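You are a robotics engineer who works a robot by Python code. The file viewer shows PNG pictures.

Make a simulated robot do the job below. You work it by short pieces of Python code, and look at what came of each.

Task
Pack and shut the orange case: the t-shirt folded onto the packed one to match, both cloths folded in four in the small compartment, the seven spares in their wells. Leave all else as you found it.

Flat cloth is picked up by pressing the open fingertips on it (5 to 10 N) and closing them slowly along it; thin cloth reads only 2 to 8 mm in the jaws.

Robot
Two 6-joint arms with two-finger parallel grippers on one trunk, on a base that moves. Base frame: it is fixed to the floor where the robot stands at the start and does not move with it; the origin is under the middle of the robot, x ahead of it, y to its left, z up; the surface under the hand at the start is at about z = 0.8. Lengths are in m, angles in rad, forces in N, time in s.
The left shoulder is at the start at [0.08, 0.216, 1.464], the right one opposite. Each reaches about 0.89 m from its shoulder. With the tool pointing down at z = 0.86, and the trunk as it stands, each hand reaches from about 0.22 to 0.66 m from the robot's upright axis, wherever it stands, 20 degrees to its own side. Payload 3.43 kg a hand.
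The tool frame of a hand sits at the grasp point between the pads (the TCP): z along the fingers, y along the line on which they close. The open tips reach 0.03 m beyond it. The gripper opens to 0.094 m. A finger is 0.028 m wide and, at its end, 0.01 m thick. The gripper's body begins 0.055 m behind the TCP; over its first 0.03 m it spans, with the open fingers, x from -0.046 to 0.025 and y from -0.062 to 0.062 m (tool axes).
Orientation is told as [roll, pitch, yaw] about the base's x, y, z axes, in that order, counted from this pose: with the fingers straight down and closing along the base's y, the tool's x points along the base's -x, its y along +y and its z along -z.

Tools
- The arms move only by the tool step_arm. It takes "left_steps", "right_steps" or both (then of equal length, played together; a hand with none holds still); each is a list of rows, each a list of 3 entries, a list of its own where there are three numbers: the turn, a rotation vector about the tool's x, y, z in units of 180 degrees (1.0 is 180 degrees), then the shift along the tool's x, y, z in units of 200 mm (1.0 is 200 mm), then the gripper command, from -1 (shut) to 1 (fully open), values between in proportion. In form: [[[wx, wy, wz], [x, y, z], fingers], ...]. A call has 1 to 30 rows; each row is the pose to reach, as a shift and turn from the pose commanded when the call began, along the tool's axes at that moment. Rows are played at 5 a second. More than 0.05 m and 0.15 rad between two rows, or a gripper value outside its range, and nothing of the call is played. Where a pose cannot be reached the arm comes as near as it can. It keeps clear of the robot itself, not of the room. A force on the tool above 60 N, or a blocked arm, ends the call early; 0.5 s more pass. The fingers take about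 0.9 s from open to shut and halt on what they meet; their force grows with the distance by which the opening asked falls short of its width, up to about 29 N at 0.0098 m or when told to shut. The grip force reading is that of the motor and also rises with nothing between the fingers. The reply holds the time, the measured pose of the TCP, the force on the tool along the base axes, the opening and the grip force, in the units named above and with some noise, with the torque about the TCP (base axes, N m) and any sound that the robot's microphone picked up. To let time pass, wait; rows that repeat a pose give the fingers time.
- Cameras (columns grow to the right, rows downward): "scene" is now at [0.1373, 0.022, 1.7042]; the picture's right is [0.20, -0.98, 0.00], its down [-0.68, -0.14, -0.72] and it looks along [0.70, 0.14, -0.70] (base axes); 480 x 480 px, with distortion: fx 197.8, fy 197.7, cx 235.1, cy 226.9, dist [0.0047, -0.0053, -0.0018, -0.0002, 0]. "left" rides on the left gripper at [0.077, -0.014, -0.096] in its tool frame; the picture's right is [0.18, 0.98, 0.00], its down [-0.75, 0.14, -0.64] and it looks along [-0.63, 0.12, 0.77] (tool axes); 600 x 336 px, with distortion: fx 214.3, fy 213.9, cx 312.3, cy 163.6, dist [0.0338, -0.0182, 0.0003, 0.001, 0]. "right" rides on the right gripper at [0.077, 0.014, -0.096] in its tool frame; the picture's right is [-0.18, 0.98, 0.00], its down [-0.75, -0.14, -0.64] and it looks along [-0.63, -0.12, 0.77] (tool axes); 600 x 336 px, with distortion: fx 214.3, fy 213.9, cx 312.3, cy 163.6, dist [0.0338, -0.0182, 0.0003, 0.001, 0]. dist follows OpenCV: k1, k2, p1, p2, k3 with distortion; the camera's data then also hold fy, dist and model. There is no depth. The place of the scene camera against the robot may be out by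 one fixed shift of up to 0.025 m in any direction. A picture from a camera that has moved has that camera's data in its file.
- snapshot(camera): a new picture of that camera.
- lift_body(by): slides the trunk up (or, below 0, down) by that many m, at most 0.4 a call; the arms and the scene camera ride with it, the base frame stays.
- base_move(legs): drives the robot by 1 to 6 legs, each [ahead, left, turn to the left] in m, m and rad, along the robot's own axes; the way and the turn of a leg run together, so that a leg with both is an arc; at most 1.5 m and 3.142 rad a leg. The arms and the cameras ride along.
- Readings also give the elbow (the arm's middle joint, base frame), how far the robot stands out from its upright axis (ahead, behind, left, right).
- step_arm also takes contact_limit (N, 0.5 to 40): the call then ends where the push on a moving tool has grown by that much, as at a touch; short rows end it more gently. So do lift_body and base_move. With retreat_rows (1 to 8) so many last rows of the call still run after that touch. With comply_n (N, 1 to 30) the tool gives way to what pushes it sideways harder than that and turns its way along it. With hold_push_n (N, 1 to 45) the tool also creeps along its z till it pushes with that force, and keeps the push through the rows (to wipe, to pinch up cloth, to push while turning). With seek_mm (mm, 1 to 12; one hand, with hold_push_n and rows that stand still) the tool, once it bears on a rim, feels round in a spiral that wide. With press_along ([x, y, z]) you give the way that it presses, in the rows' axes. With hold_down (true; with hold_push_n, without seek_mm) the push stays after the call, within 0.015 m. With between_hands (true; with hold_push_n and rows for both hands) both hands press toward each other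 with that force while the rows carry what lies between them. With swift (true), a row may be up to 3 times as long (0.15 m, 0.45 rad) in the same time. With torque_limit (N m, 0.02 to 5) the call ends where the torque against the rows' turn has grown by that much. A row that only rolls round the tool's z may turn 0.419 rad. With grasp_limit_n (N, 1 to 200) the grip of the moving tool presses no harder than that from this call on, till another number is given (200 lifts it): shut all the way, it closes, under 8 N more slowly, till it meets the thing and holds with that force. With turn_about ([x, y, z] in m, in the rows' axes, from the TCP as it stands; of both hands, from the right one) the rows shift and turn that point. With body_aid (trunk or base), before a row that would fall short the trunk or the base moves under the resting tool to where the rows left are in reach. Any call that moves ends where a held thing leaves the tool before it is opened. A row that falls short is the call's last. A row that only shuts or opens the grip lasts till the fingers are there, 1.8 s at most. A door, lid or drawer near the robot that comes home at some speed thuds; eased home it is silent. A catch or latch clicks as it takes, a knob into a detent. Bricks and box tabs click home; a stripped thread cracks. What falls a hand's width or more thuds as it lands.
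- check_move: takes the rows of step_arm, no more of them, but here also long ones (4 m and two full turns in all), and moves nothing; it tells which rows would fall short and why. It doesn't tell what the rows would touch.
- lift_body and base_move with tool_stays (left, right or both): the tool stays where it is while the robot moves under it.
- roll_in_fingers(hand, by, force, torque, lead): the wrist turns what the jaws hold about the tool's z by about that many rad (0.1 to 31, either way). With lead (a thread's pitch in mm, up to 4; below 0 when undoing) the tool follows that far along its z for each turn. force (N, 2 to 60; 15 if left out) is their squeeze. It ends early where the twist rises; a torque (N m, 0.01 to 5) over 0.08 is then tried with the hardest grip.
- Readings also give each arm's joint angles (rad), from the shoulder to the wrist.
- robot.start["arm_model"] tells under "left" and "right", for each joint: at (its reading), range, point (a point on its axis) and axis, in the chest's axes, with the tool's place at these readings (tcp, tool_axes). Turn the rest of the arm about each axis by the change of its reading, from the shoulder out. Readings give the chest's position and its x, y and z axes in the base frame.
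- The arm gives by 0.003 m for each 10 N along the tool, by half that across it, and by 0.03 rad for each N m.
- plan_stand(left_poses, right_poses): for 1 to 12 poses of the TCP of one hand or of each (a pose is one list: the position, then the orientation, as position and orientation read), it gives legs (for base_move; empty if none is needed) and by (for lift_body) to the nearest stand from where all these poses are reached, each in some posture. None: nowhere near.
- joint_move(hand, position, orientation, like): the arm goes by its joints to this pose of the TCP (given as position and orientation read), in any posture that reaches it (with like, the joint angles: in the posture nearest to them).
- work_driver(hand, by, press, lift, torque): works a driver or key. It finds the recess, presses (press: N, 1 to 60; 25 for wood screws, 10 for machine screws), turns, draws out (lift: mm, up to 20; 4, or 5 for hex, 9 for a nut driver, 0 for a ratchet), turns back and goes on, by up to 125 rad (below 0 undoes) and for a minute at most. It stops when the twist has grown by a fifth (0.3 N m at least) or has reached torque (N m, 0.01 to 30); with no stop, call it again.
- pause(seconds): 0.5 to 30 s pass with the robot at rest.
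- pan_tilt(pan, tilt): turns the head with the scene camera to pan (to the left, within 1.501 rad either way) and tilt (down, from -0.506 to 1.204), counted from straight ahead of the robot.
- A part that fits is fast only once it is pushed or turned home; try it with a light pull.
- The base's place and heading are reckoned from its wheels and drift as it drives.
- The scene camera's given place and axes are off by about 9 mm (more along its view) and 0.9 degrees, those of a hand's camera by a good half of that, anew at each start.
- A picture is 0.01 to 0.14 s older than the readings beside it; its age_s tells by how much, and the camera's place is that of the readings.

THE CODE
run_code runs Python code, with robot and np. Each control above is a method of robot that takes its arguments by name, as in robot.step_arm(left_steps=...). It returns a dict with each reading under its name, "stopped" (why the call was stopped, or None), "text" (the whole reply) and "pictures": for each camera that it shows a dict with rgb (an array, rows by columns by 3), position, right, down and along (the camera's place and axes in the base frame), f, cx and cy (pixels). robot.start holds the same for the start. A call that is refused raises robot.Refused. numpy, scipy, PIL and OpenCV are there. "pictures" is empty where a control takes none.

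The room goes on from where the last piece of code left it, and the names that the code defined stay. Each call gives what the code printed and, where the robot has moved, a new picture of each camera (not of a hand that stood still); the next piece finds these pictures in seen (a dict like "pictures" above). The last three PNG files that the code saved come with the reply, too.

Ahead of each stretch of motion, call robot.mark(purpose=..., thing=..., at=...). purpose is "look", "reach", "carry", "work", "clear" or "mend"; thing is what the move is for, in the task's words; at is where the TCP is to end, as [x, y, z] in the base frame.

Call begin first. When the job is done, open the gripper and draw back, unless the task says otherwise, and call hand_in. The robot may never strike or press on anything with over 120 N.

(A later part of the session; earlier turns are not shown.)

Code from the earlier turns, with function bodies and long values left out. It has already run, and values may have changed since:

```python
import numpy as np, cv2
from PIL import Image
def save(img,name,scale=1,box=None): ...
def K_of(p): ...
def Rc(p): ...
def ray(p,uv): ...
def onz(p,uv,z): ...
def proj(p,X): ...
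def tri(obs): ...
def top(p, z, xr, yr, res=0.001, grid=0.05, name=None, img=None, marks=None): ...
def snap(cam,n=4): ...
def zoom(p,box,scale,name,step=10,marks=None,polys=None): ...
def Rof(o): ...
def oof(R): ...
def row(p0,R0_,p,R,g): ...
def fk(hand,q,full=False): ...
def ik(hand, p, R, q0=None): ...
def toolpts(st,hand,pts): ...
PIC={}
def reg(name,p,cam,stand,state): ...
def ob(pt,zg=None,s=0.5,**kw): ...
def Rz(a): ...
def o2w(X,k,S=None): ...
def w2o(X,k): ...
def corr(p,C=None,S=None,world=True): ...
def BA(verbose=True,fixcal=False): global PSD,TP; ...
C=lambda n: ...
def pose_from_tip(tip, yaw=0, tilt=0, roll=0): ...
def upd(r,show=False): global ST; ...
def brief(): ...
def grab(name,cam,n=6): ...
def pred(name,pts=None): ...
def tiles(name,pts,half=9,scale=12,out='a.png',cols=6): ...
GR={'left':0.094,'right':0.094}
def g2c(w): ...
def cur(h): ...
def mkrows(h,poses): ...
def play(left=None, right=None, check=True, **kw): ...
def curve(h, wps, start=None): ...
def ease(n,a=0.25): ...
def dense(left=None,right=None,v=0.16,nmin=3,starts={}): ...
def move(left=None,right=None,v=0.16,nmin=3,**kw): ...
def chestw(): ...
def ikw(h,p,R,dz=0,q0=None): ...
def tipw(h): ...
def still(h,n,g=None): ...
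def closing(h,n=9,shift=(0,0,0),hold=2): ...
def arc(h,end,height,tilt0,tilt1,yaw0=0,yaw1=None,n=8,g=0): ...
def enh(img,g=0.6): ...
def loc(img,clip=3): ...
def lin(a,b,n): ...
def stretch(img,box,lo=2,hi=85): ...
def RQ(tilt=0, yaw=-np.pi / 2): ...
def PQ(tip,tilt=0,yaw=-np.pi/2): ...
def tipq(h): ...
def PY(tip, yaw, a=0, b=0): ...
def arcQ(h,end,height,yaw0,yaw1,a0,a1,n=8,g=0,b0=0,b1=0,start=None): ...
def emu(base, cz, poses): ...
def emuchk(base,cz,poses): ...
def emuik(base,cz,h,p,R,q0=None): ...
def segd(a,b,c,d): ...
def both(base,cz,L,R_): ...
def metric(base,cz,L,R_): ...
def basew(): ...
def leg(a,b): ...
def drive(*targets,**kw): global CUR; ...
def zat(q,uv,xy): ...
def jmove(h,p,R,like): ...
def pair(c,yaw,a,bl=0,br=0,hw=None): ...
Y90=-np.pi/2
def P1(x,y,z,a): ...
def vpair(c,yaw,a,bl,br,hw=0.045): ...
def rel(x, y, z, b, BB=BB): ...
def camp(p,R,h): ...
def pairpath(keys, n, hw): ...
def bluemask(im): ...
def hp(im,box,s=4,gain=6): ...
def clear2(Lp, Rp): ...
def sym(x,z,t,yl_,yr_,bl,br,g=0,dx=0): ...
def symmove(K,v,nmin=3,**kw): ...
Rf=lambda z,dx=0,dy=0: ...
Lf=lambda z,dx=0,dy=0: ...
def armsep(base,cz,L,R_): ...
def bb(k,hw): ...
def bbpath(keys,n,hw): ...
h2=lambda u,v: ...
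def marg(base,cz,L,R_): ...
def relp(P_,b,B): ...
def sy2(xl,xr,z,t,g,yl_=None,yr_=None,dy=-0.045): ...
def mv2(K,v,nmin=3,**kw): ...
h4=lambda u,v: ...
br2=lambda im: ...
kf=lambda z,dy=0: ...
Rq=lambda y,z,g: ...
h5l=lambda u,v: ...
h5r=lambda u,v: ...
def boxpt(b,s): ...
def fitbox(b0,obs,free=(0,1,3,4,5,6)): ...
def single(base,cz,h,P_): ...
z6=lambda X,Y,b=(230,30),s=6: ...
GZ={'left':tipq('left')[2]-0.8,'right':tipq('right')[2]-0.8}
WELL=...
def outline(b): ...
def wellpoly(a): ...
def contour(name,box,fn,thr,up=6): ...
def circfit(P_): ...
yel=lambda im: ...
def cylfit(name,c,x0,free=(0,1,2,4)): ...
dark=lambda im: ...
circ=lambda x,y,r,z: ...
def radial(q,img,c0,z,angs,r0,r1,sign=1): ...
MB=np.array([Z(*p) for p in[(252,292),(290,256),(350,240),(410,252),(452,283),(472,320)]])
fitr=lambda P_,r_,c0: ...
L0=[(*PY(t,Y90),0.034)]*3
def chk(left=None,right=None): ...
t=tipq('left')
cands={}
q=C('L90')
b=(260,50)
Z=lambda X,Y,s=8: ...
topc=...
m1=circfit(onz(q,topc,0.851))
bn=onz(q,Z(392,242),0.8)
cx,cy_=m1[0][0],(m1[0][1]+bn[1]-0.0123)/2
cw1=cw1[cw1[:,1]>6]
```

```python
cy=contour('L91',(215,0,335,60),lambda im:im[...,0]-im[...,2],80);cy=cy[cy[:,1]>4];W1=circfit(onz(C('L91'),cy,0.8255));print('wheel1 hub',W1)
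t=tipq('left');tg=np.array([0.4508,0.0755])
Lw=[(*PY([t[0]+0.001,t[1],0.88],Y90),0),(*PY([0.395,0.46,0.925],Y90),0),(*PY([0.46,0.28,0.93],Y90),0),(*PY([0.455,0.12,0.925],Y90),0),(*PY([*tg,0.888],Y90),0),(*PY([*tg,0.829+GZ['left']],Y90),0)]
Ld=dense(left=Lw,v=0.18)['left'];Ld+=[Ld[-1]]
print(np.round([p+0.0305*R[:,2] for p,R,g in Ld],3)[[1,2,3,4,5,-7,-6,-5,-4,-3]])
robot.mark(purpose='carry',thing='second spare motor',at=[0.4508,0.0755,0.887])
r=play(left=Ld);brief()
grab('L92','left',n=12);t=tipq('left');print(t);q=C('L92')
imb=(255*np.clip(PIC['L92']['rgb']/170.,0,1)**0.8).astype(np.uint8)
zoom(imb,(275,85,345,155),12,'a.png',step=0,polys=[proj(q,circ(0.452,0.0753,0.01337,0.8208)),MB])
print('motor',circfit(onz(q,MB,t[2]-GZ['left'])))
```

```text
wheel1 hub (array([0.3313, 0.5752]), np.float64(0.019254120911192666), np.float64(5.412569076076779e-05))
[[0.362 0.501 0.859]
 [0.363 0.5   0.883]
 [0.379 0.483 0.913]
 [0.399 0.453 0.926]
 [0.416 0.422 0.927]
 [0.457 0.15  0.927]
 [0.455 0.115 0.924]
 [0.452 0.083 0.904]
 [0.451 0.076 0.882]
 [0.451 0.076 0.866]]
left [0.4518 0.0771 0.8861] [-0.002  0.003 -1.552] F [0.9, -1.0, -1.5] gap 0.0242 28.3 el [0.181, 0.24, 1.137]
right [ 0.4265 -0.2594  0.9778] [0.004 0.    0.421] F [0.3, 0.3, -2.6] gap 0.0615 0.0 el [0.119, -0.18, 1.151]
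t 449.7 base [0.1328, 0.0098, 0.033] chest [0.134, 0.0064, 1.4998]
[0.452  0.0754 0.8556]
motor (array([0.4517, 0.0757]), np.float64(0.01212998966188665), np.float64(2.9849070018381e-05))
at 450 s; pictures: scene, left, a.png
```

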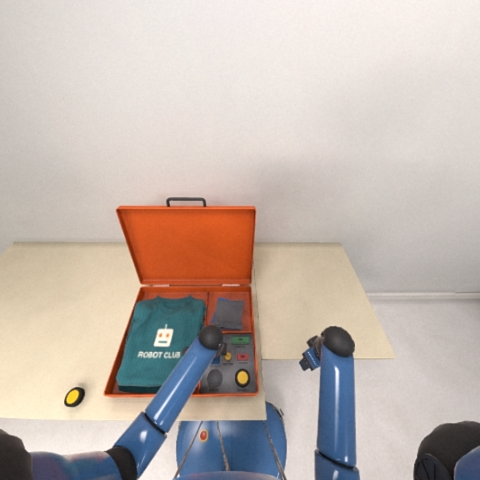

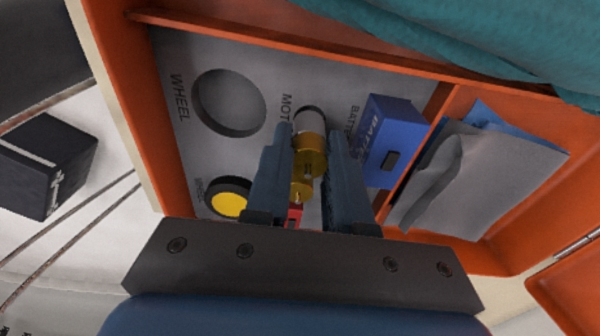

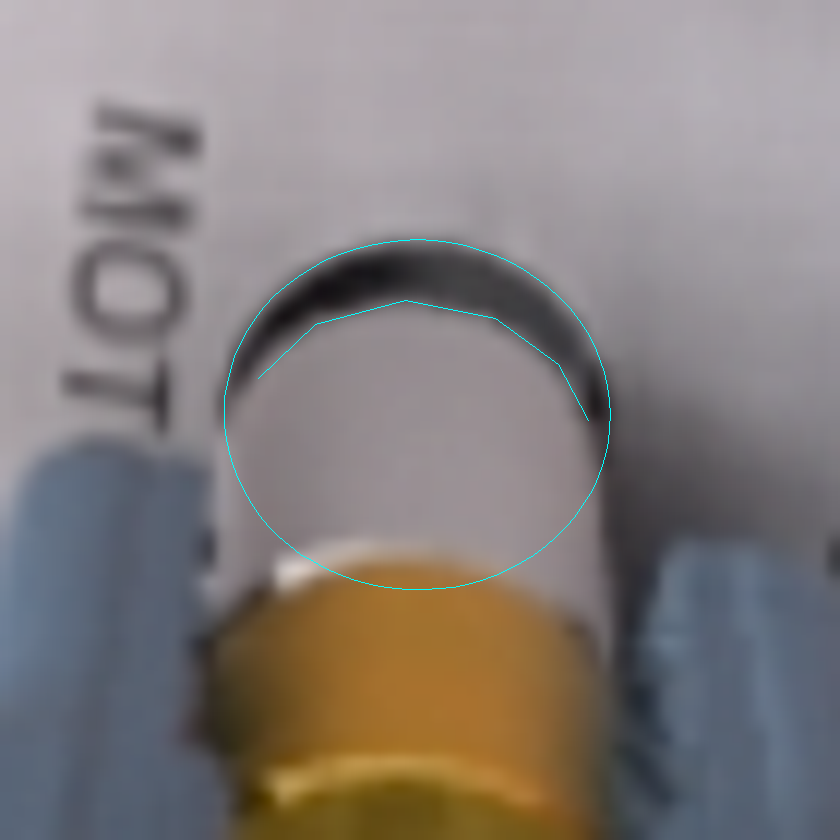

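```python
t=tipq('left');tg=t[:2]+[0.0002,-0.0002]
robot.mark(purpose='carry',thing='second spare motor into its well',at=[float(tg[0]),float(tg[1]),0.866])
r=move(left=[(*PY([*tg,t[2]-0.004],Y90),0),(*PY([*tg,0.8058+GZ['left']],Y90),0)],v=0.025,nmin=6,contact_limit=7);brief()
print(tipq('left'),'bottom',tipq('left')[2]-GZ['left'])
grab('L93','left');zoom((255*np.clip(PIC['L93']['rgb']/170.,0,1)**0.8).astype(np.uint8),(150,20,420,230),4,'a.png',step=0)
q=C('L93');g_=PIC['L93']['rgb'].astype(np.float32).mean(2)
E=radial(q,g_,WELL['wL'][:2],0.8208,np.linspace(1.8,5.6,40),0.025,0.033);print(circfit(E),fitr(E,0.029,[0.388,0.075]))
top(q,0.838,(0.33,0.56),(-0.02,0.16),0.00025,0.02,'b.png',img=(255*np.clip(PIC['L93']['rgb']/170.,0,1)**0.8).astype(np.uint8))
```

```text
STOPPED stopped in row 6 (left hand): the force on the tool changed by as much as was asked; the commanded pose now lies on the row's line, as far along as the tool got
left [0.452  0.0774 0.866 ] [ 0.003 -0.002 -1.543] F [-0.2, 0.6, 0.6] gap 0.0242 28.1 el [0.183, 0.239, 1.137]
right [ 0.4263 -0.2593  0.9778] [0.004 0.    0.421] F [0.4, 0.7, -2.8] gap 0.0615 0.0 el [0.119, -0.18, 1.151]
t 451.7 base [0.1328, 0.0097, 0.033] chest [0.1338, 0.0064, 1.4998]
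[0.4524 0.0755 0.8355] bottom 0.808
(array([0.3876, 0.0745]), np.float64(0.028752629366668184), np.float64(0.00016246388906158396)) [0.3878 0.0746]
at 452 s; pictures: scene, left, a.png, b.png
```

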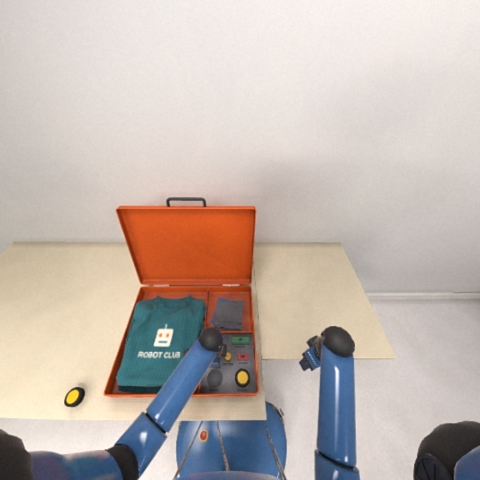

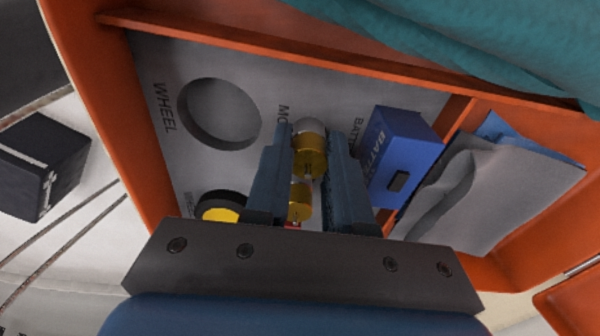

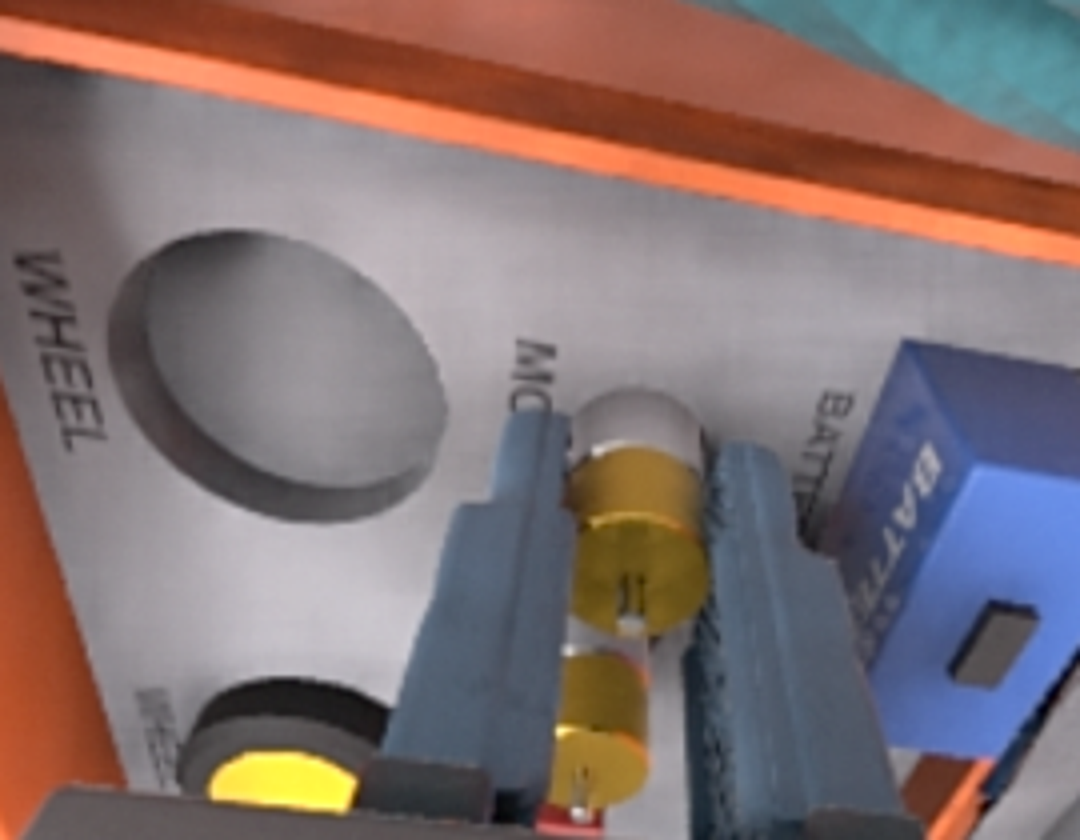

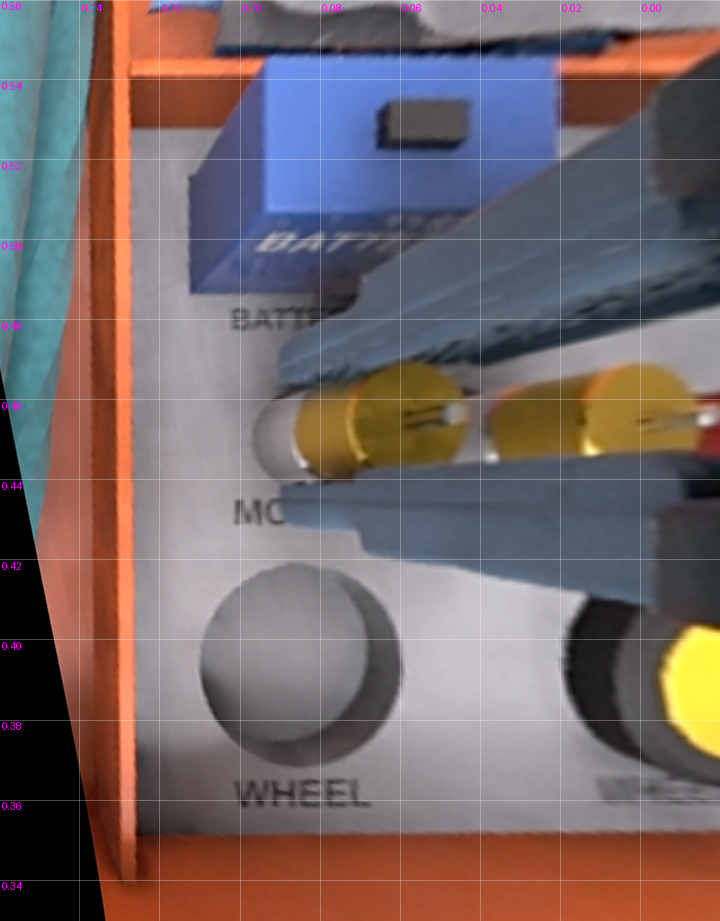

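```python
t=tipq('left');yw=-0.62
L0=[(*PY(t,Y90),0.034)]*3
GR['left']=0.034
W_=[(*PY(t+[0,0,0.042],Y90),0.034),(*PY([0.454,0.115,0.912],-1.5),0.04),(*PY([0.455,0.30,0.915],-1.15),0.056),(*PY([0.365,0.52,0.905],-0.72),0.074),(*PY([0.3315,0.5752,0.865],yw),0.076)]
Ld=L0+dense(left=W_,v=0.2)['left']
GR['left']=0.0
print(np.round([p+0.0305*R[:,2] for p,R,g in Ld],3))
print(chk(Ld+[(*PY([0.3315,0.5752,z],yw),0.076) for z in(0.84,0.813)]))
print(chk([(*PY([0.42,0.075,0.90],-1.1),0.076),(*PY([0.3877,0.0747,0.90],yw),0.076),(*PY([0.3877,0.0747,0.82],yw),0.076)]))
```

```text
[[0.452 0.076 0.836]
 [0.452 0.076 0.836]
 [0.452 0.076 0.836]
 [0.452 0.075 0.848]
 [0.452 0.076 0.87 ]
 [0.453 0.087 0.897]
 [0.454 0.125 0.912]
 [0.455 0.166 0.914]
 [0.455 0.211 0.914]
 [0.455 0.256 0.915]
 [0.455 0.3   0.915]
 [0.45  0.342 0.915]
 [0.436 0.383 0.914]
 [0.417 0.425 0.912]
 [0.396 0.464 0.91 ]
 [0.375 0.502 0.907]
 [0.358 0.534 0.901]
 [0.345 0.555 0.884]
 [0.336 0.569 0.871]
 [0.332 0.575 0.865]]
every row is in reach
every row is in reach
at 452 s; pictures: scene
```

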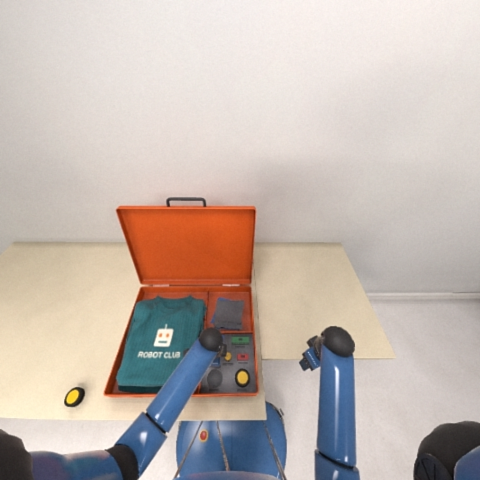

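```python
robot.mark(purpose='reach',thing='last spare wheel',at=[0.3315,0.5752,0.8955])
r=play(left=Ld);brief()
grab('L94','left',n=10);print(tipq('left'))
c=contour('L94',(260,45,360,145),lambda im:-im[...,2],-70)
w=cylfit('L94',c,(0.3315,0.5752,0.028,0.8,0.822))
cy=contour('L94',(260,45,360,145),lambda im:im[...,0]-im[...,2],70);print(circfit(onz(C('L94'),cy,0.8255)))
zoom(PIC['L94'],(250,45,370,150),7,'a.png',step=0,polys=[c])
```

```text
left [0.3204 0.5746 0.8956] [ 0.005 -0.002 -0.602] F [0.6, 1.0, -0.6] gap 0.0753 0.0 el [0.222, 0.272, 1.139]
right [ 0.4264 -0.2593  0.9779] [0.004 0.    0.421] F [0.7, 0.5, -2.5] gap 0.0615 0.0 el [0.119, -0.18, 1.151]
t 456.1 base [0.1328, 0.0097, 0.033] chest [0.1338, 0.0066, 1.4998]
[0.3317 0.5756 0.8651]
[0.3336 0.5749 0.0284 0.8    0.8213] rms 0.13526041519349422
(array([0.3333, 0.5749]), np.float64(0.019332035585872962), np.float64(0.00011023307747953764))
at 456 s; pictures: scene, left, a.png
```

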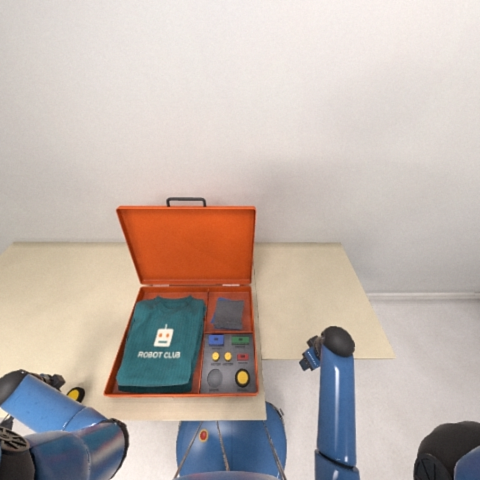

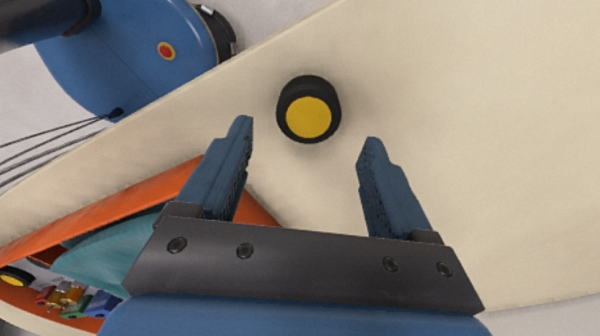

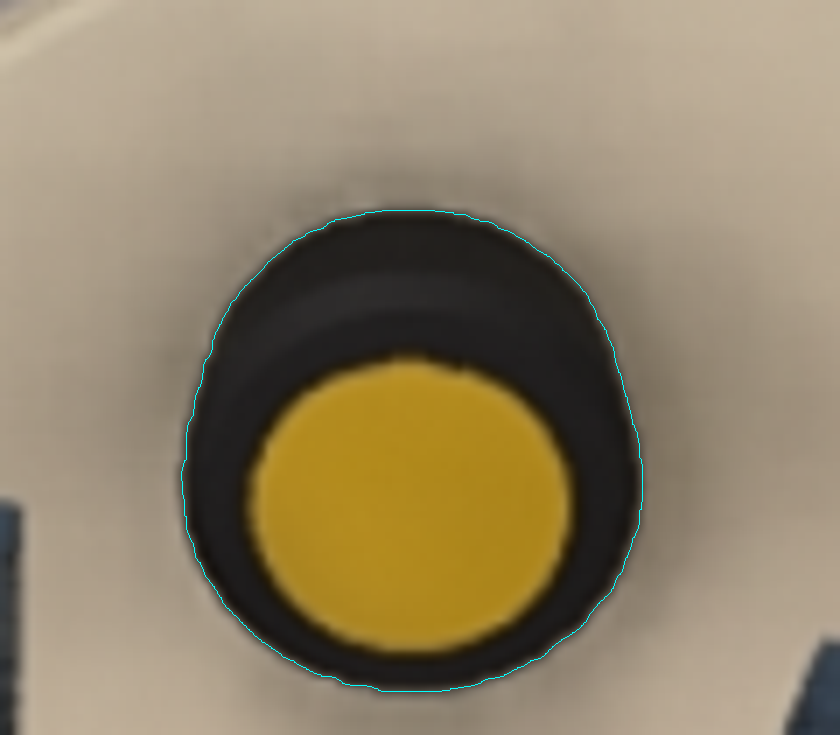

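```python
cx,cy_=0.3333,0.5749
robot.mark(purpose='reach',thing='last spare wheel',at=[cx,cy_,0.844])
Ld=dense(left=[(*PY([cx,cy_,0.838],yw),0.076),(*PY([cx,cy_,0.8135],yw),0.074)],v=0.06,nmin=6)['left']
p_,R_,_=Ld[-1];Ld+=[(p_,R_,g) for g in(0.074,0.068,0.062,0.057,0.052,0.045,0.03,0.0,0.0)]
r=play(left=Ld);brief()
grab('L95','left',n=10);print(tipq('left'));GZ['left']=tipq('left')[2]-0.8
c=contour('L95',(255,80,365,185),lambda im:-im[...,2],-45)
cwL=c[c[:,1]<104];print(circfit(onz(C('L95'),cwL,0.8)))
cy=contour('L95',(265,100,360,180),lambda im:im[...,0]-im[...,2],60);print(circfit(onz(C('L95'),cy,0.8255)))
zoom(PIC['L95'],(250,75,370,185),7,'a.png',step=0,polys=[c])
```

```text
left [0.3226 0.5737 0.8448] [-0.007  0.003 -0.593] F [-0.3, 1.1, 1.9] gap 0.0543 28.2 el [0.227, 0.284, 1.141]
right [ 0.4264 -0.2594  0.9778] [0.004 0.    0.421] F [0.6, 1.1, -2.5] gap 0.0615 0.2 el [0.119, -0.18, 1.151]
t 459.9 base [0.1328, 0.0097, 0.033] chest [0.1338, 0.0064, 1.4998]
[0.3335 0.5745 0.8143]
(array([0.3345, 0.5742]), np.float64(0.02850645661406936), np.float64(0.00010122994957767984))
(array([0.3341, 0.5744]), np.float64(0.019439148245780215), np.float64(0.00015220504449744364))
at 460 s; pictures: scene, left, a.png
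```

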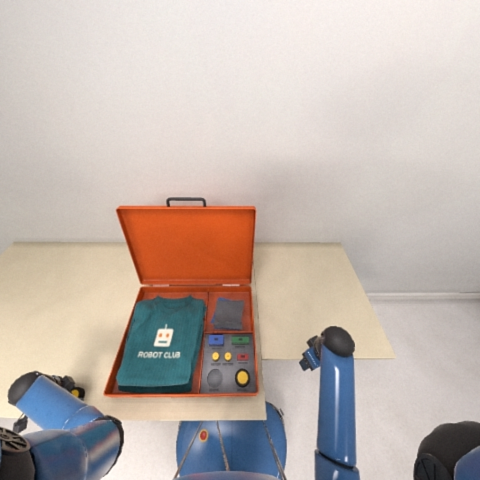

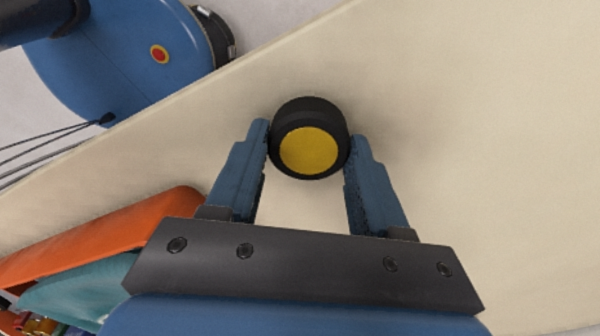

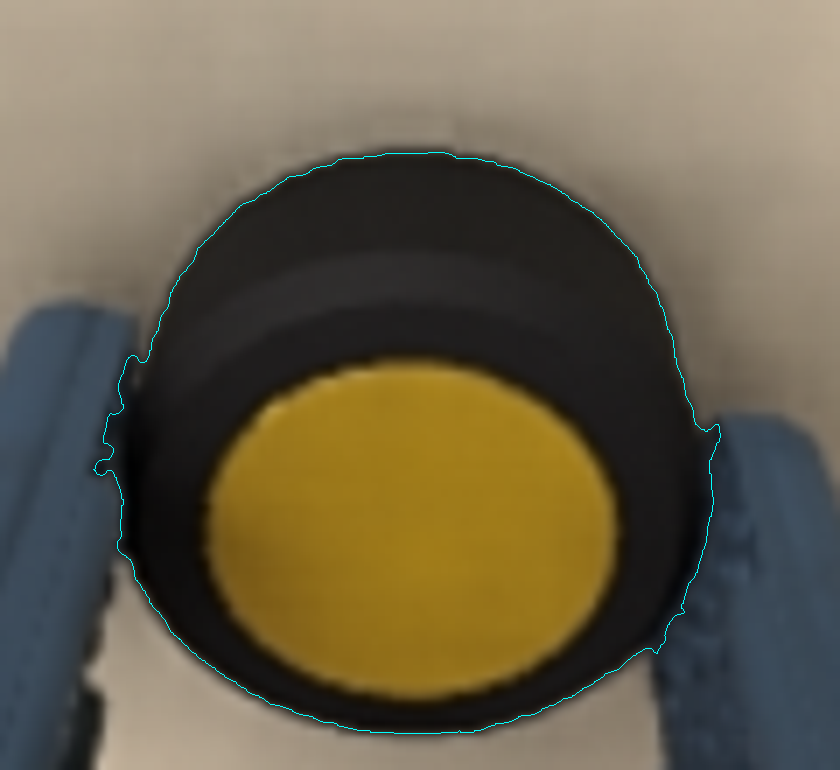

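```python
t=tipq('left');tg=np.array([0.3862,0.0749])
Lw=[(*PY([t[0]+0.001,t[1],0.855],yw),0),(*PY([0.37,0.525,0.91],yw),0),(*PY([0.455,0.30,0.92],yw),0),(*PY([0.41,0.115,0.912],yw),0),(*PY([*tg,0.875],yw),0),(*PY([*tg,0.829+GZ['left']],yw),0)]
Ld=dense(left=Lw,v=0.17)['left'];Ld+=[Ld[-1]]
print(np.round([p+0.0305*R[:,2] for p,R,g in Ld],3)[[1,2,3,4,5,-7,-6,-5,-4,-3]])
robot.mark(purpose='carry',thing='last spare wheel',at=[0.3862,0.0749,0.874])
r=play(left=Ld);brief()
grab('L96','left',n=16);t=tipq('left');print(t);q=C('L96')
imb=(255*np.clip(PIC['L96']['rgb']/100.,0,1)**0.7).astype(np.uint8)
cwL=cwL[np.argsort(cwL[:,0])]
zoom(imb,(250,75,370,185),8,'a.png',step=0,polys=[proj(q,circ(0.3877,0.0747,0.029,0.8208)),cwL])
zoom(imb,(250,75,370,185),8,'b.png',step=0)
print('wheel',circfit(onz(q,cwL,t[2]-GZ['left'])))
```

```text
[[0.334 0.574 0.842]
 [0.336 0.573 0.863]
 [0.348 0.558 0.889]
 [0.368 0.528 0.909]
 [0.384 0.499 0.913]
 [0.416 0.129 0.914]
 [0.402 0.099 0.906]
 [0.388 0.078 0.885]
 [0.386 0.075 0.867]
 [0.386 0.075 0.852]]
left [0.3842 0.0754 0.8723] [ 0.002 -0.002 -0.6  ] F [-0.3, 1.1, -0.5] gap 0.0543 28.6 el [0.145, 0.277, 1.145]
right [ 0.4264 -0.2593  0.9778] [0.004 0.    0.421] F [0.0, 1.0, -1.7] gap 0.0615 0.0 el [0.119, -0.18, 1.151]
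t 464.8 base [0.1328, 0.0097, 0.033] chest [0.1338, 0.0064, 1.4998]
[0.3845 0.0751 0.8418]
wheel (array([0.3854, 0.075 ]), np.float64(0.028407552200349538), np.float64(0.0001007521430769917))
at 465 s; pictures: scene, left, a.png, b.png
```

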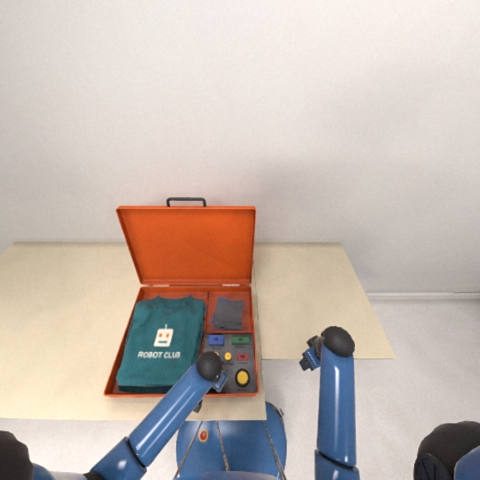

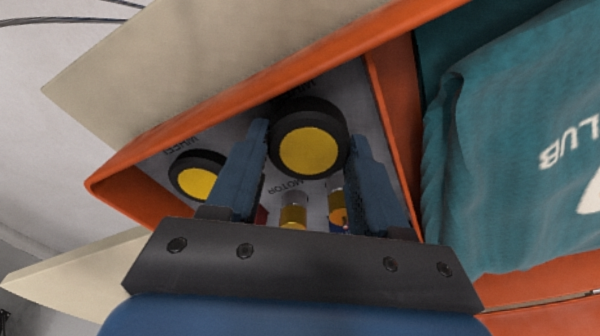

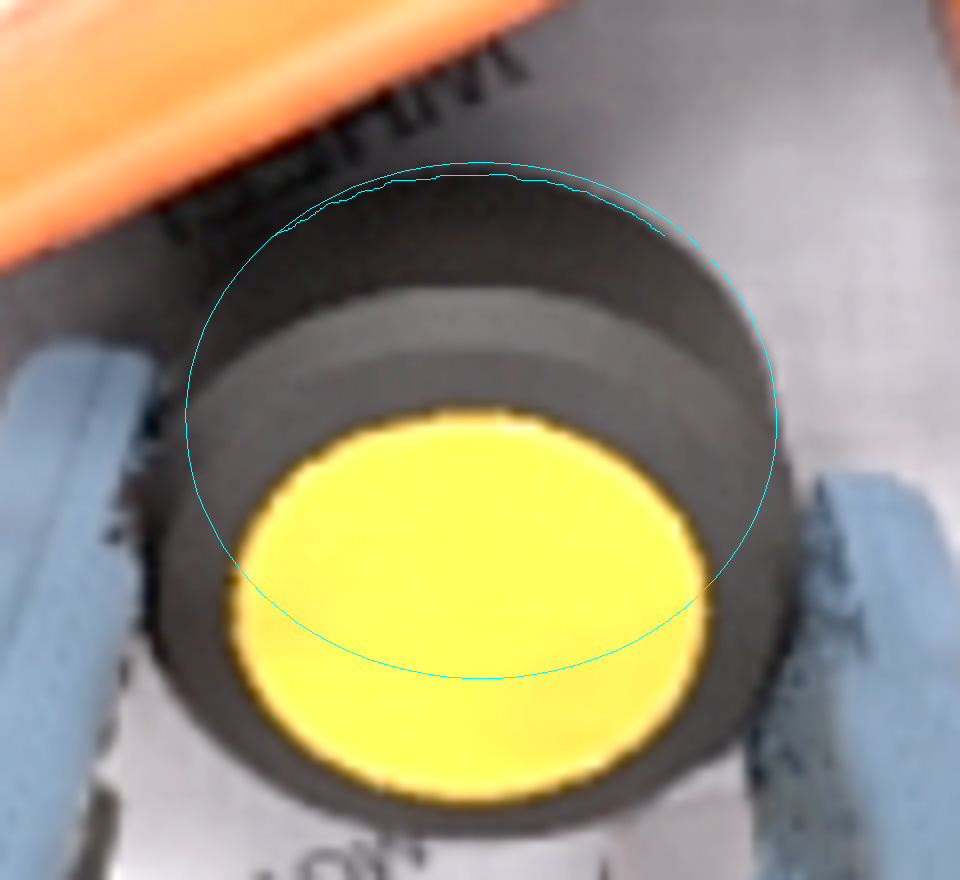

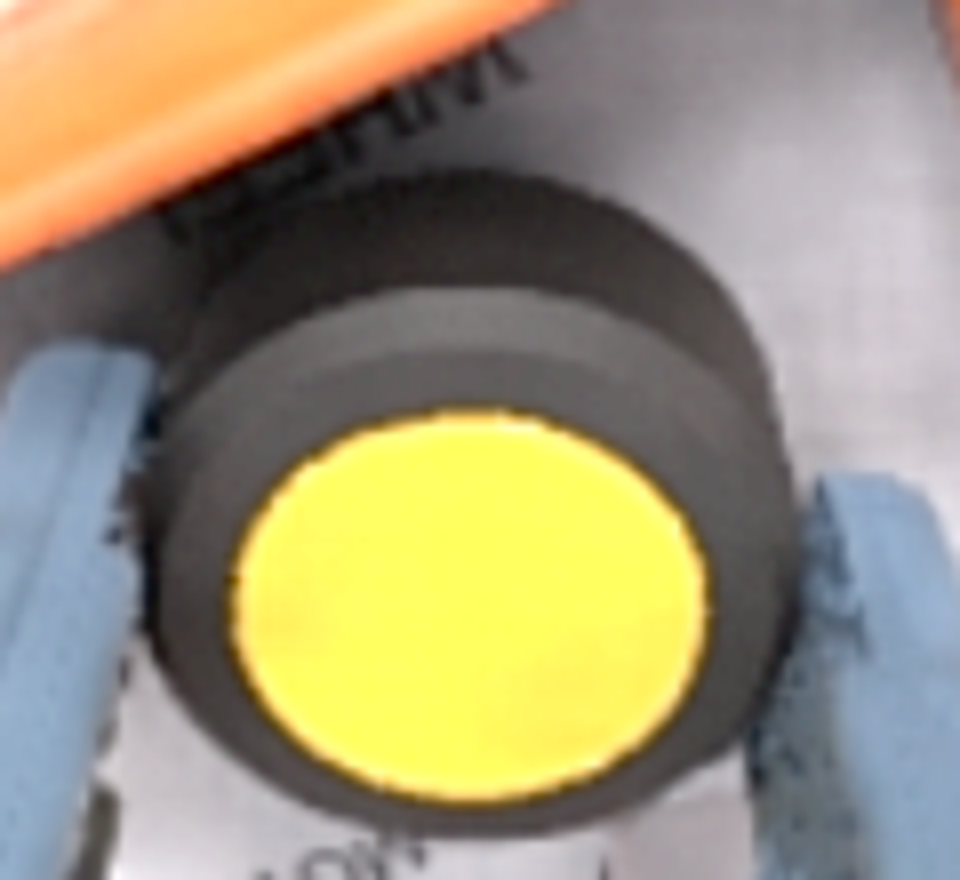

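```python
gm=lambda n,s:(255*np.clip(PIC[n]['rgb']/s,0,1)**0.7).astype(np.uint8)
mk=[(0.3877,0.0747),(0.452,0.0753),(0.452,0.0273)]
top(C('L96'),0.8208,(0.34,0.48),(-0.065,0.135),0.0002,0.02,'a.png',img=gm('L96',120.),marks=mk)
top(C('L88'),0.8208,(0.34,0.48),(-0.065,0.135),0.0002,0.02,'b.png',img=gm('L88',170.),marks=mk)
top(C('L93'),0.8208,(0.34,0.48),(-0.065,0.135),0.0002,0.02,'c.png',img=gm('L93',170.),marks=mk)
```

```text
at 465 s; pictures: a.png, b.png, c.png
```

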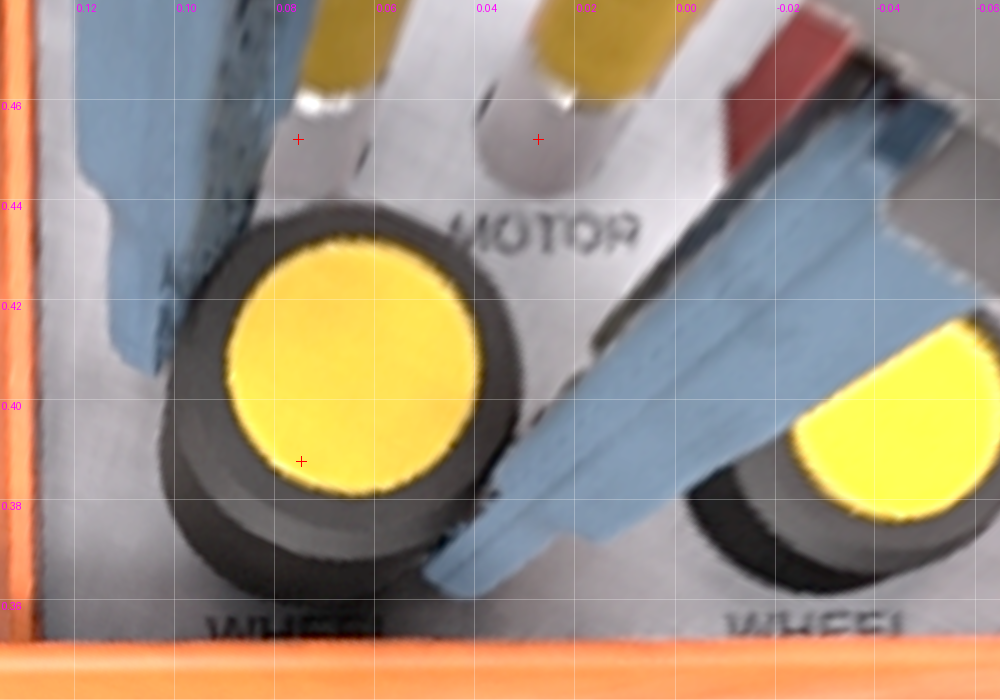

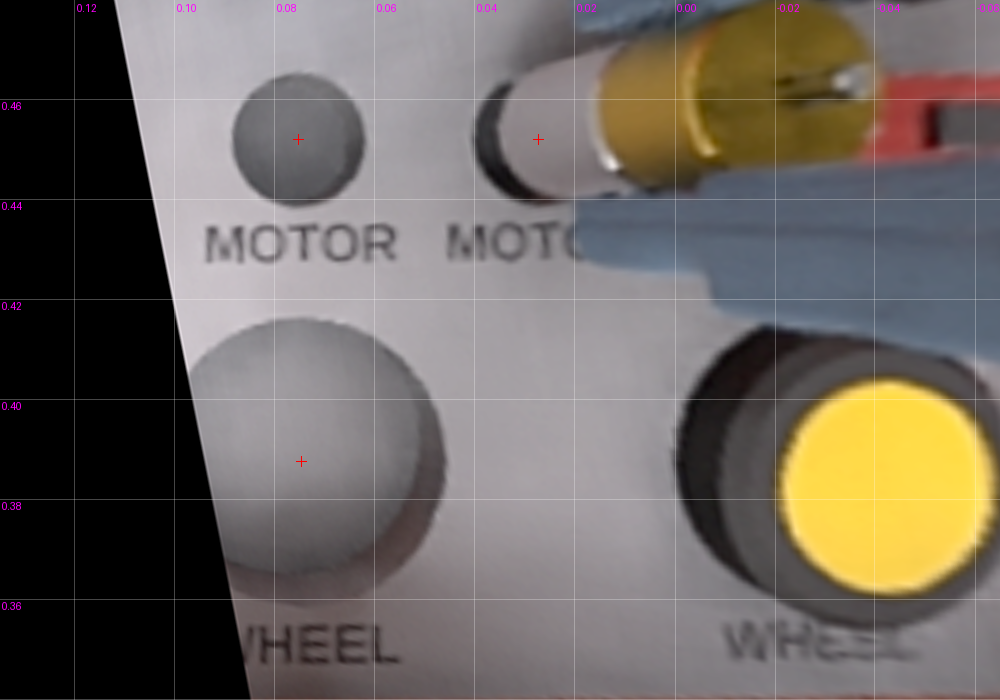

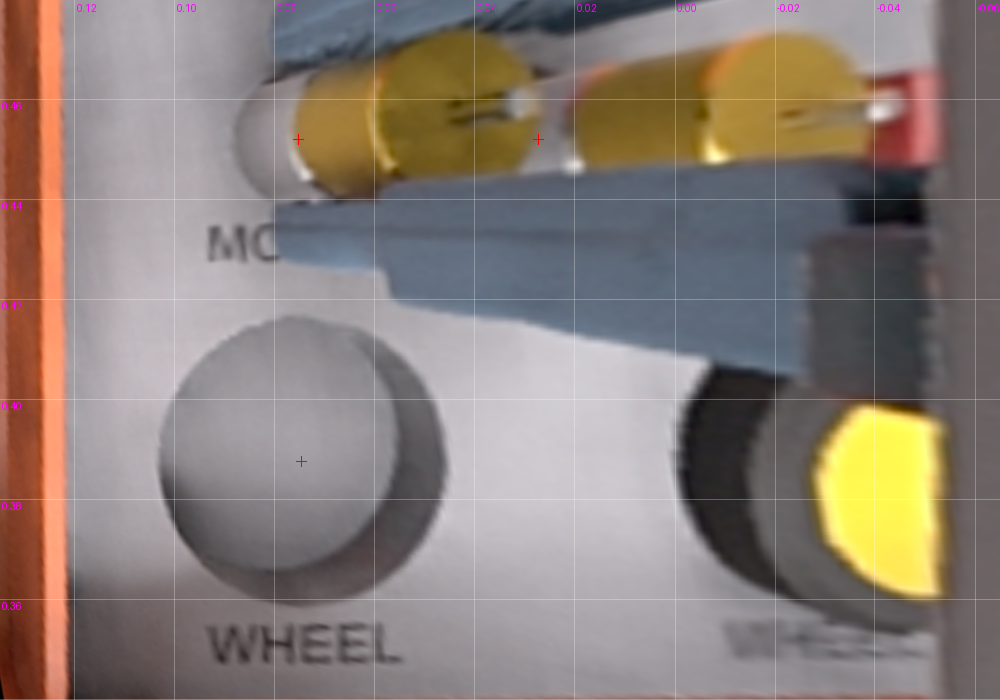

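```python
t=tipq('left');tg=t[:2]+[0.0042,-0.0005]
robot.mark(purpose='carry',thing='last spare wheel into its well',at=[float(tg[0]),float(tg[1]),0.853])
r=move(left=[(*PY([*tg,t[2]-0.003],yw),0),(*PY([*tg,0.8058+GZ['left']],yw),0)],v=0.025,nmin=7,contact_limit=7);brief()
print(tipq('left'),'bottom',tipq('left')[2]-GZ['left'])
grab('L97','left');zoom(gm('L97',120.),(230,55,400,205),5,'a.png',step=0)
```

```text
STOPPED stopped in row 7 (left hand): the force on the tool changed by as much as was asked; the commanded pose now lies on the row's line, as far along as the tool got
left [0.3888 0.0746 0.853 ] [ 0.002 -0.002 -0.602] F [0.7, 0.2, 0.8] gap 0.0543 28.2 el [0.151, 0.271, 1.143]
right [ 0.4263 -0.2593  0.9778] [0.004 0.    0.421] F [0.2, 0.2, -2.0] gap 0.0615 0.0 el [0.119, -0.18, 1.151]
t 467.1 base [0.1328, 0.0097, 0.033] chest [0.1337, 0.0065, 1.4998]
[0.3891 0.0742 0.8225] bottom 0.8081992375063543
at 467 s; pictures: scene, left, a.png
```

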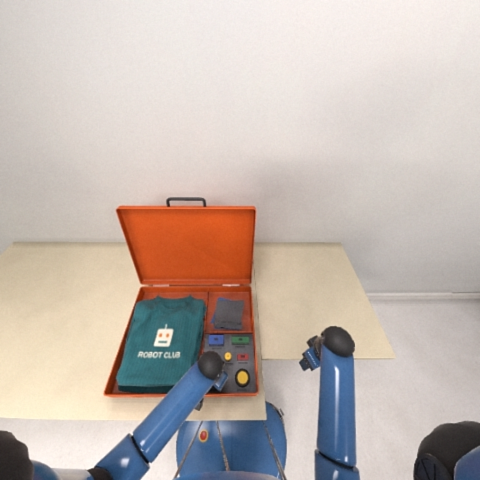

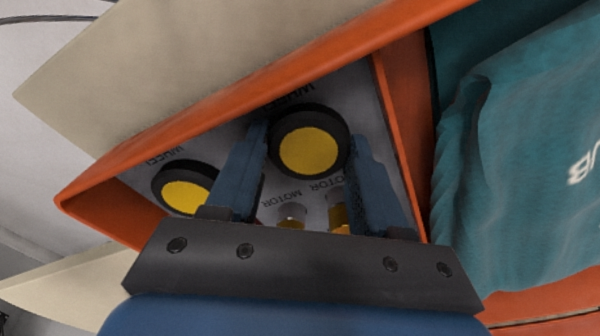

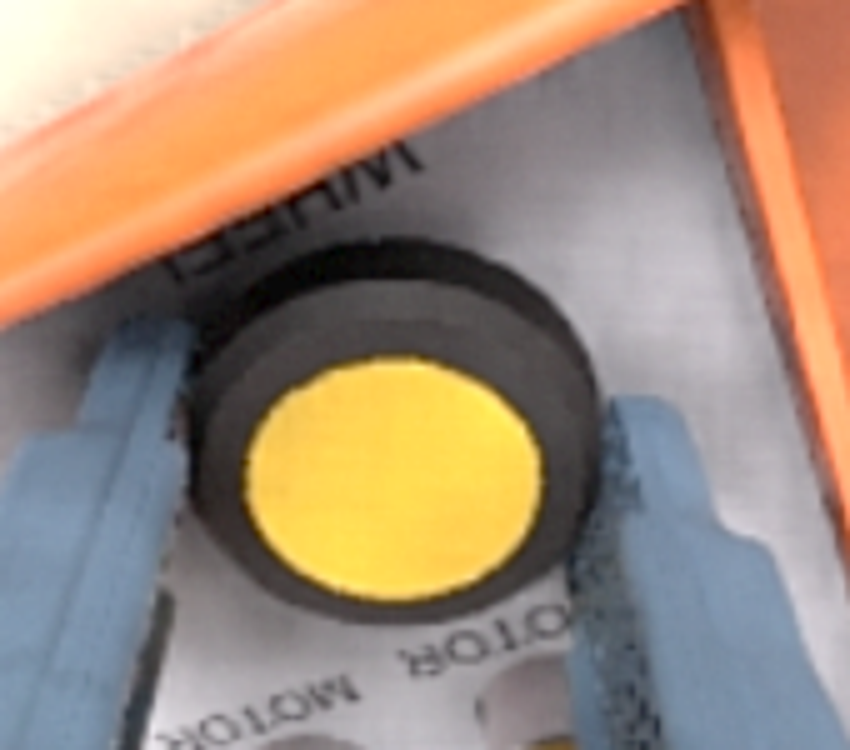

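```python
grab('S97','scene',n=16)
zoom(PIC['S97'],(110,188,270,300),6,'a.png',step=10)
# which pictures see the handle / hinges?
def sees(n,P_):
    q=C(n);d=np.array(P_)-np.array(q['position'])
    if d@np.array(q['along'])<0.03:return None
    uv=proj(q,np.array([P_]))[0];h_,w_=PIC[n]['rgb'].shape[:2]
    if 3<uv[0]<w_-3 and 3<uv[1]<h_-3:return np.round(uv),round(float(np.linalg.norm(d)),2)
for n in PIC:
    try:
        a=sees(n,(0.88,0.19,1.28))
        if a:print(n,a,np.round(C(n)['position'],2))
    except Exception as e:pass
```

```text
S0 (array([227., 178.]), 0.88) [0.14 0.01 1.72]
S1 (array([383., 114.]), 0.9) [0.09 0.05 1.69]
S2 (array([403., 193.]), 0.97) [0.29 0.83 1.71]
S3 (array([404., 193.]), 0.98) [0.29 0.83 1.71]
S4 (array([445., 137.]), 0.9) [0.29 0.83 1.51]
S5 (array([444., 137.]), 0.91) [0.28 0.83 1.51]
S6 (array([445., 137.]), 0.9) [0.29 0.83 1.51]
S7 (array([445., 137.]), 0.9) [0.29 0.83 1.51]
S8 (array([445., 137.]), 0.9) [0.29 0.83 1.51]
S9 (array([445., 137.]), 0.9) [0.29 0.83 1.51]
S10 (array([406., 190.]), 0.97) [0.29 0.83 1.7 ]
S11 (array([406., 190.]), 0.97) [0.29 0.83 1.7 ]
S12 (array([406., 190.]), 0.97) [0.29 0.83 1.7 ]
S13 (array([406., 190.]), 0.97) [0.29 0.83 1.7 ]
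S14 (array([406., 190.]), 0.97) [0.29 0.83 1.7 ]
S15 (array([406., 190.]), 0.97) [0.29 0.83 1.7 ]
S16 (array([406., 190.]), 0.97) [0.29 0.83 1.7 ]
S17 (array([345., 170.]), 0.97) [0.25 0.8  1.7 ]
S19 (array([448., 140.]), 1.27) [0.25 1.24 1.61]
S20 (array([448., 140.]), 1.27) [0.25 1.24 1.61]
S21 (array([411., 144.]), 1.11) [0.24 1.04 1.61]
S22 (array([391., 175.]), 1.17) [0.24 1.04 1.75]
S23 (array([246., 188.]), 0.84) [0.19 0.26 1.75]
R23 (array([166., 126.]), 0.41) [0.5  0.07 1.33]
S24 (array([246., 188.]), 0.84) [0.19 0.26 1.75]
S25 (array([246., 188.]), 0.84) [0.19 0.26 1.75]
S26 (array([246., 188.]), 0.84) [0.19 0.26 1.75]
S27 (array([246., 188.]), 0.84) [0.19 0.26 1.75]
S28 (array([247., 188.]), 0.84) [0.19 0.26 1.75]
S29 (array([ 33., 192.]), 0.91) [ 0.35 -0.44  1.66]
S31 (array([ 33., 192.]), 0.91) [ 0.35 -0.44  1.66]
S32 (array([ 33., 192.]), 0.91) [ 0.35 -0.44  1.66]
S33 (array([ 33., 192.]), 0.91) [ 0.35 -0.44  1.66]
S34 (array([ 51., 213.]), 0.95) [ 0.35 -0.44  1.75]
S35 (array([186., 198.]), 0.79) [0.27 0.01 1.75]
S36 (array([186., 198.]), 0.79) [0.27 0.01 1.75]
R37 (array([227., 306.]), 0.89) [ 0.5  -0.6   1.13]
S37 (array([ 62., 198.]), 1.01) [ 0.27 -0.46  1.75]
S38 (array([ 61., 198.]), 1.01) [ 0.27 -0.47  1.75]
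R42 (array([246., 256.]), 0.99) [ 0.48 -0.71  1.16]
S42 (array([ 62., 198.]), 1.01) [ 0.27 -0.47  1.75]
S43 (array([ 62., 198.]), 1.01) [ 0.27 -0.47  1.75]
R44 (array([222., 296.]), 1.06) [ 0.44 -0.69  0.88]
S44 (array([ 62., 198.]), 1.01) [ 0.27 -0.47  1.75]
S45 (array([ 62., 198.]), 1.01) [ 0.27 -0.47  1.75]
S47 (array([ 16., 203.]), 1.1) [ 0.3  -0.62  1.75]
R50 (array([107., 272.]), 0.5) [ 0.49 -0.12  1.22]
S50 (array([187., 200.]), 0.78) [0.28 0.02 1.75]
S51 (array([187., 200.]), 0.78) [0.28 0.02 1.75]
S52 (array([187., 200.]), 0.78) [0.28 0.02 1.75]
S53 (array([187., 200.]), 0.78) [0.28 0.02 1.75]
S54 (array([187., 200.]), 0.78) [0.28 0.02 1.75]
S55 (array([ 45., 189.]), 0.92) [ 0.42 -0.51  1.67]
S57 (array([ 45., 189.]), 0.92) [ 0.42 -0.51  1.67]
S60 (array([ 45., 189.]), 0.92) [ 0.42 -0.51  1.67]
S61 (array([ 45., 189.]), 0.92) [ 0.42 -0.51  1.67]
R66 (array([116., 265.]), 0.5) [ 0.49 -0.13  1.23]
S66 (array([186., 199.]), 0.79) [0.27 0.01 1.75]
S67 (array([186., 199.]), 0.79) [0.28 0.01 1.75]
S68 (array([186., 199.]), 0.79) [0.28 0.01 1.75]
S69 (array([186., 199.]), 0.79) [0.28 0.01 1.75]
S70 (array([186., 199.]), 0.79) [0.28 0.01 1.75]
S80 (array([186., 199.]), 0.79) [0.28 0.01 1.75]
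S97 (array([186., 199.]), 0.79) [0.27 0.01 1.75]
at 467 s; pictures: a.png
```

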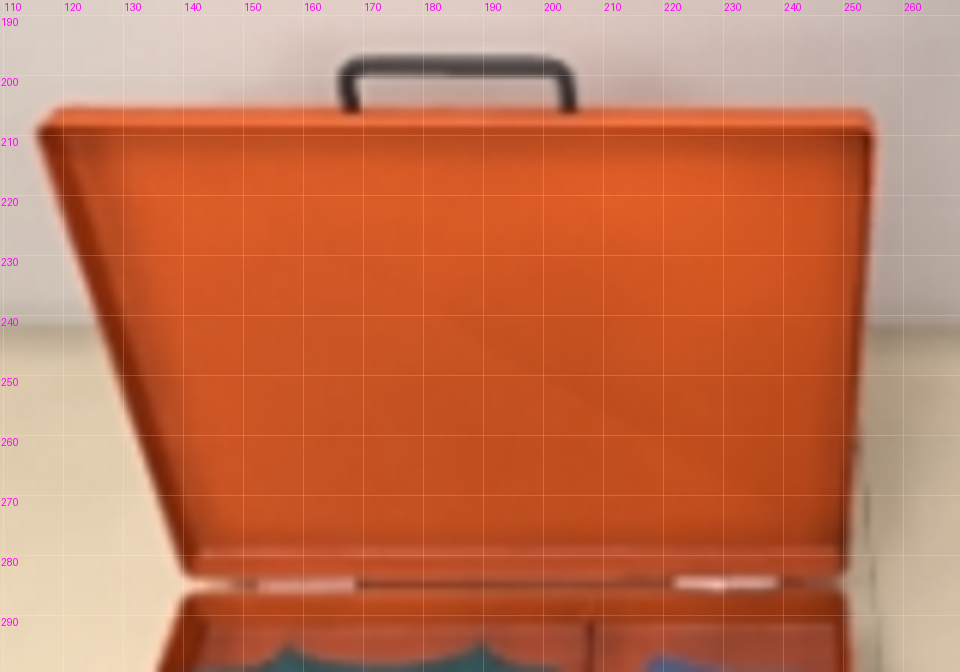

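```python
def crop(n,box,s):
    im=Image.fromarray(PIC[n]['rgb']).crop(box);return im.resize((im.width*s,im.height*s),Image.BICUBIC)
def sheet(items,name):
    ims=[crop(*i) for i in items];W_=sum(i.width for i in ims);H_=max(i.height for i in ims)
    S_=Image.new('RGB',(W_,H_));x=0
    for i in ims:S_.paste(i,(x,0));x+=i.width
    S_.save(name)
zoom(PIC['S57'],(0,160,140,320),6,'a.png',step=10)
zoom(PIC['S16'],(340,160,480,320),6,'b.png',step=10)
sheet([('R66',(0,180,260,336),2),('R50',(0,180,260,336),2),('R23',(60,60,300,216),2)],'c.png')
for n in PIC:
    if n[0] in'LR' and int(n[1:].rstrip('abc') or 0)>=60:
        for P_ in((0.748,0.02,0.86),(0.748,0.35,0.86)):
            a=sees(n,P_)
            if a and not(n[0]=='L' and 120<a[0][0]<490 and a[0][1]>215) and not(n[0]=='R' and 130<a[0][0]<500 and a[0][1]>200):print(n,P_[1],a,np.round(C(n)['position'],2))
```

```text
R65 0.02 (array([  5., 166.]), 0.52) [ 0.85 -0.45  1.06]
L66 0.02 (array([351.,  34.]), 0.47) [0.49 0.17 1.22]
R66 0.02 (array([273.,  37.]), 0.47) [ 0.49 -0.13  1.23]
R66 0.35 (array([307., 154.]), 0.65) [ 0.49 -0.13  1.23]
L67 0.02 (array([329., 122.]), 0.24) [0.68 0.17 1.04]
R67 0.02 (array([291., 111.]), 0.24) [ 0.68 -0.12  1.04]
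L68 0.02 (array([414., 132.]), 0.27) [0.55 0.18 0.94]
R68 0.02 (array([216., 136.]), 0.27) [ 0.52 -0.11  0.94]
L69 0.02 (array([447., 120.]), 0.35) [0.5  0.18 1.06]
R69 0.02 (array([164., 106.]), 0.35) [ 0.5  -0.12  1.07]
R72 0.02 (array([ 24., 229.]), 0.36) [ 0.44 -0.11  0.98]
L72 0.35 (array([484., 203.]), 0.38) [0.43 0.43 1.06]
L74 0.02 (array([529., 221.]), 0.32) [0.5  0.16 0.99]
L75 0.02 (array([546., 240.]), 0.31) [0.5  0.16 0.97]
L80 0.02 (array([546., 240.]), 0.31) [0.5  0.16 0.97]
L90 0.35 (array([549., 254.]), 0.49) [0.35 0.58 1.02]
L91 0.35 (array([591., 304.]), 0.47) [0.35 0.58 0.95]
L92 0.02 (array([588., 235.]), 0.36) [0.44 0.16 0.98]
at 467 s; pictures: a.png, b.png, c.png
```

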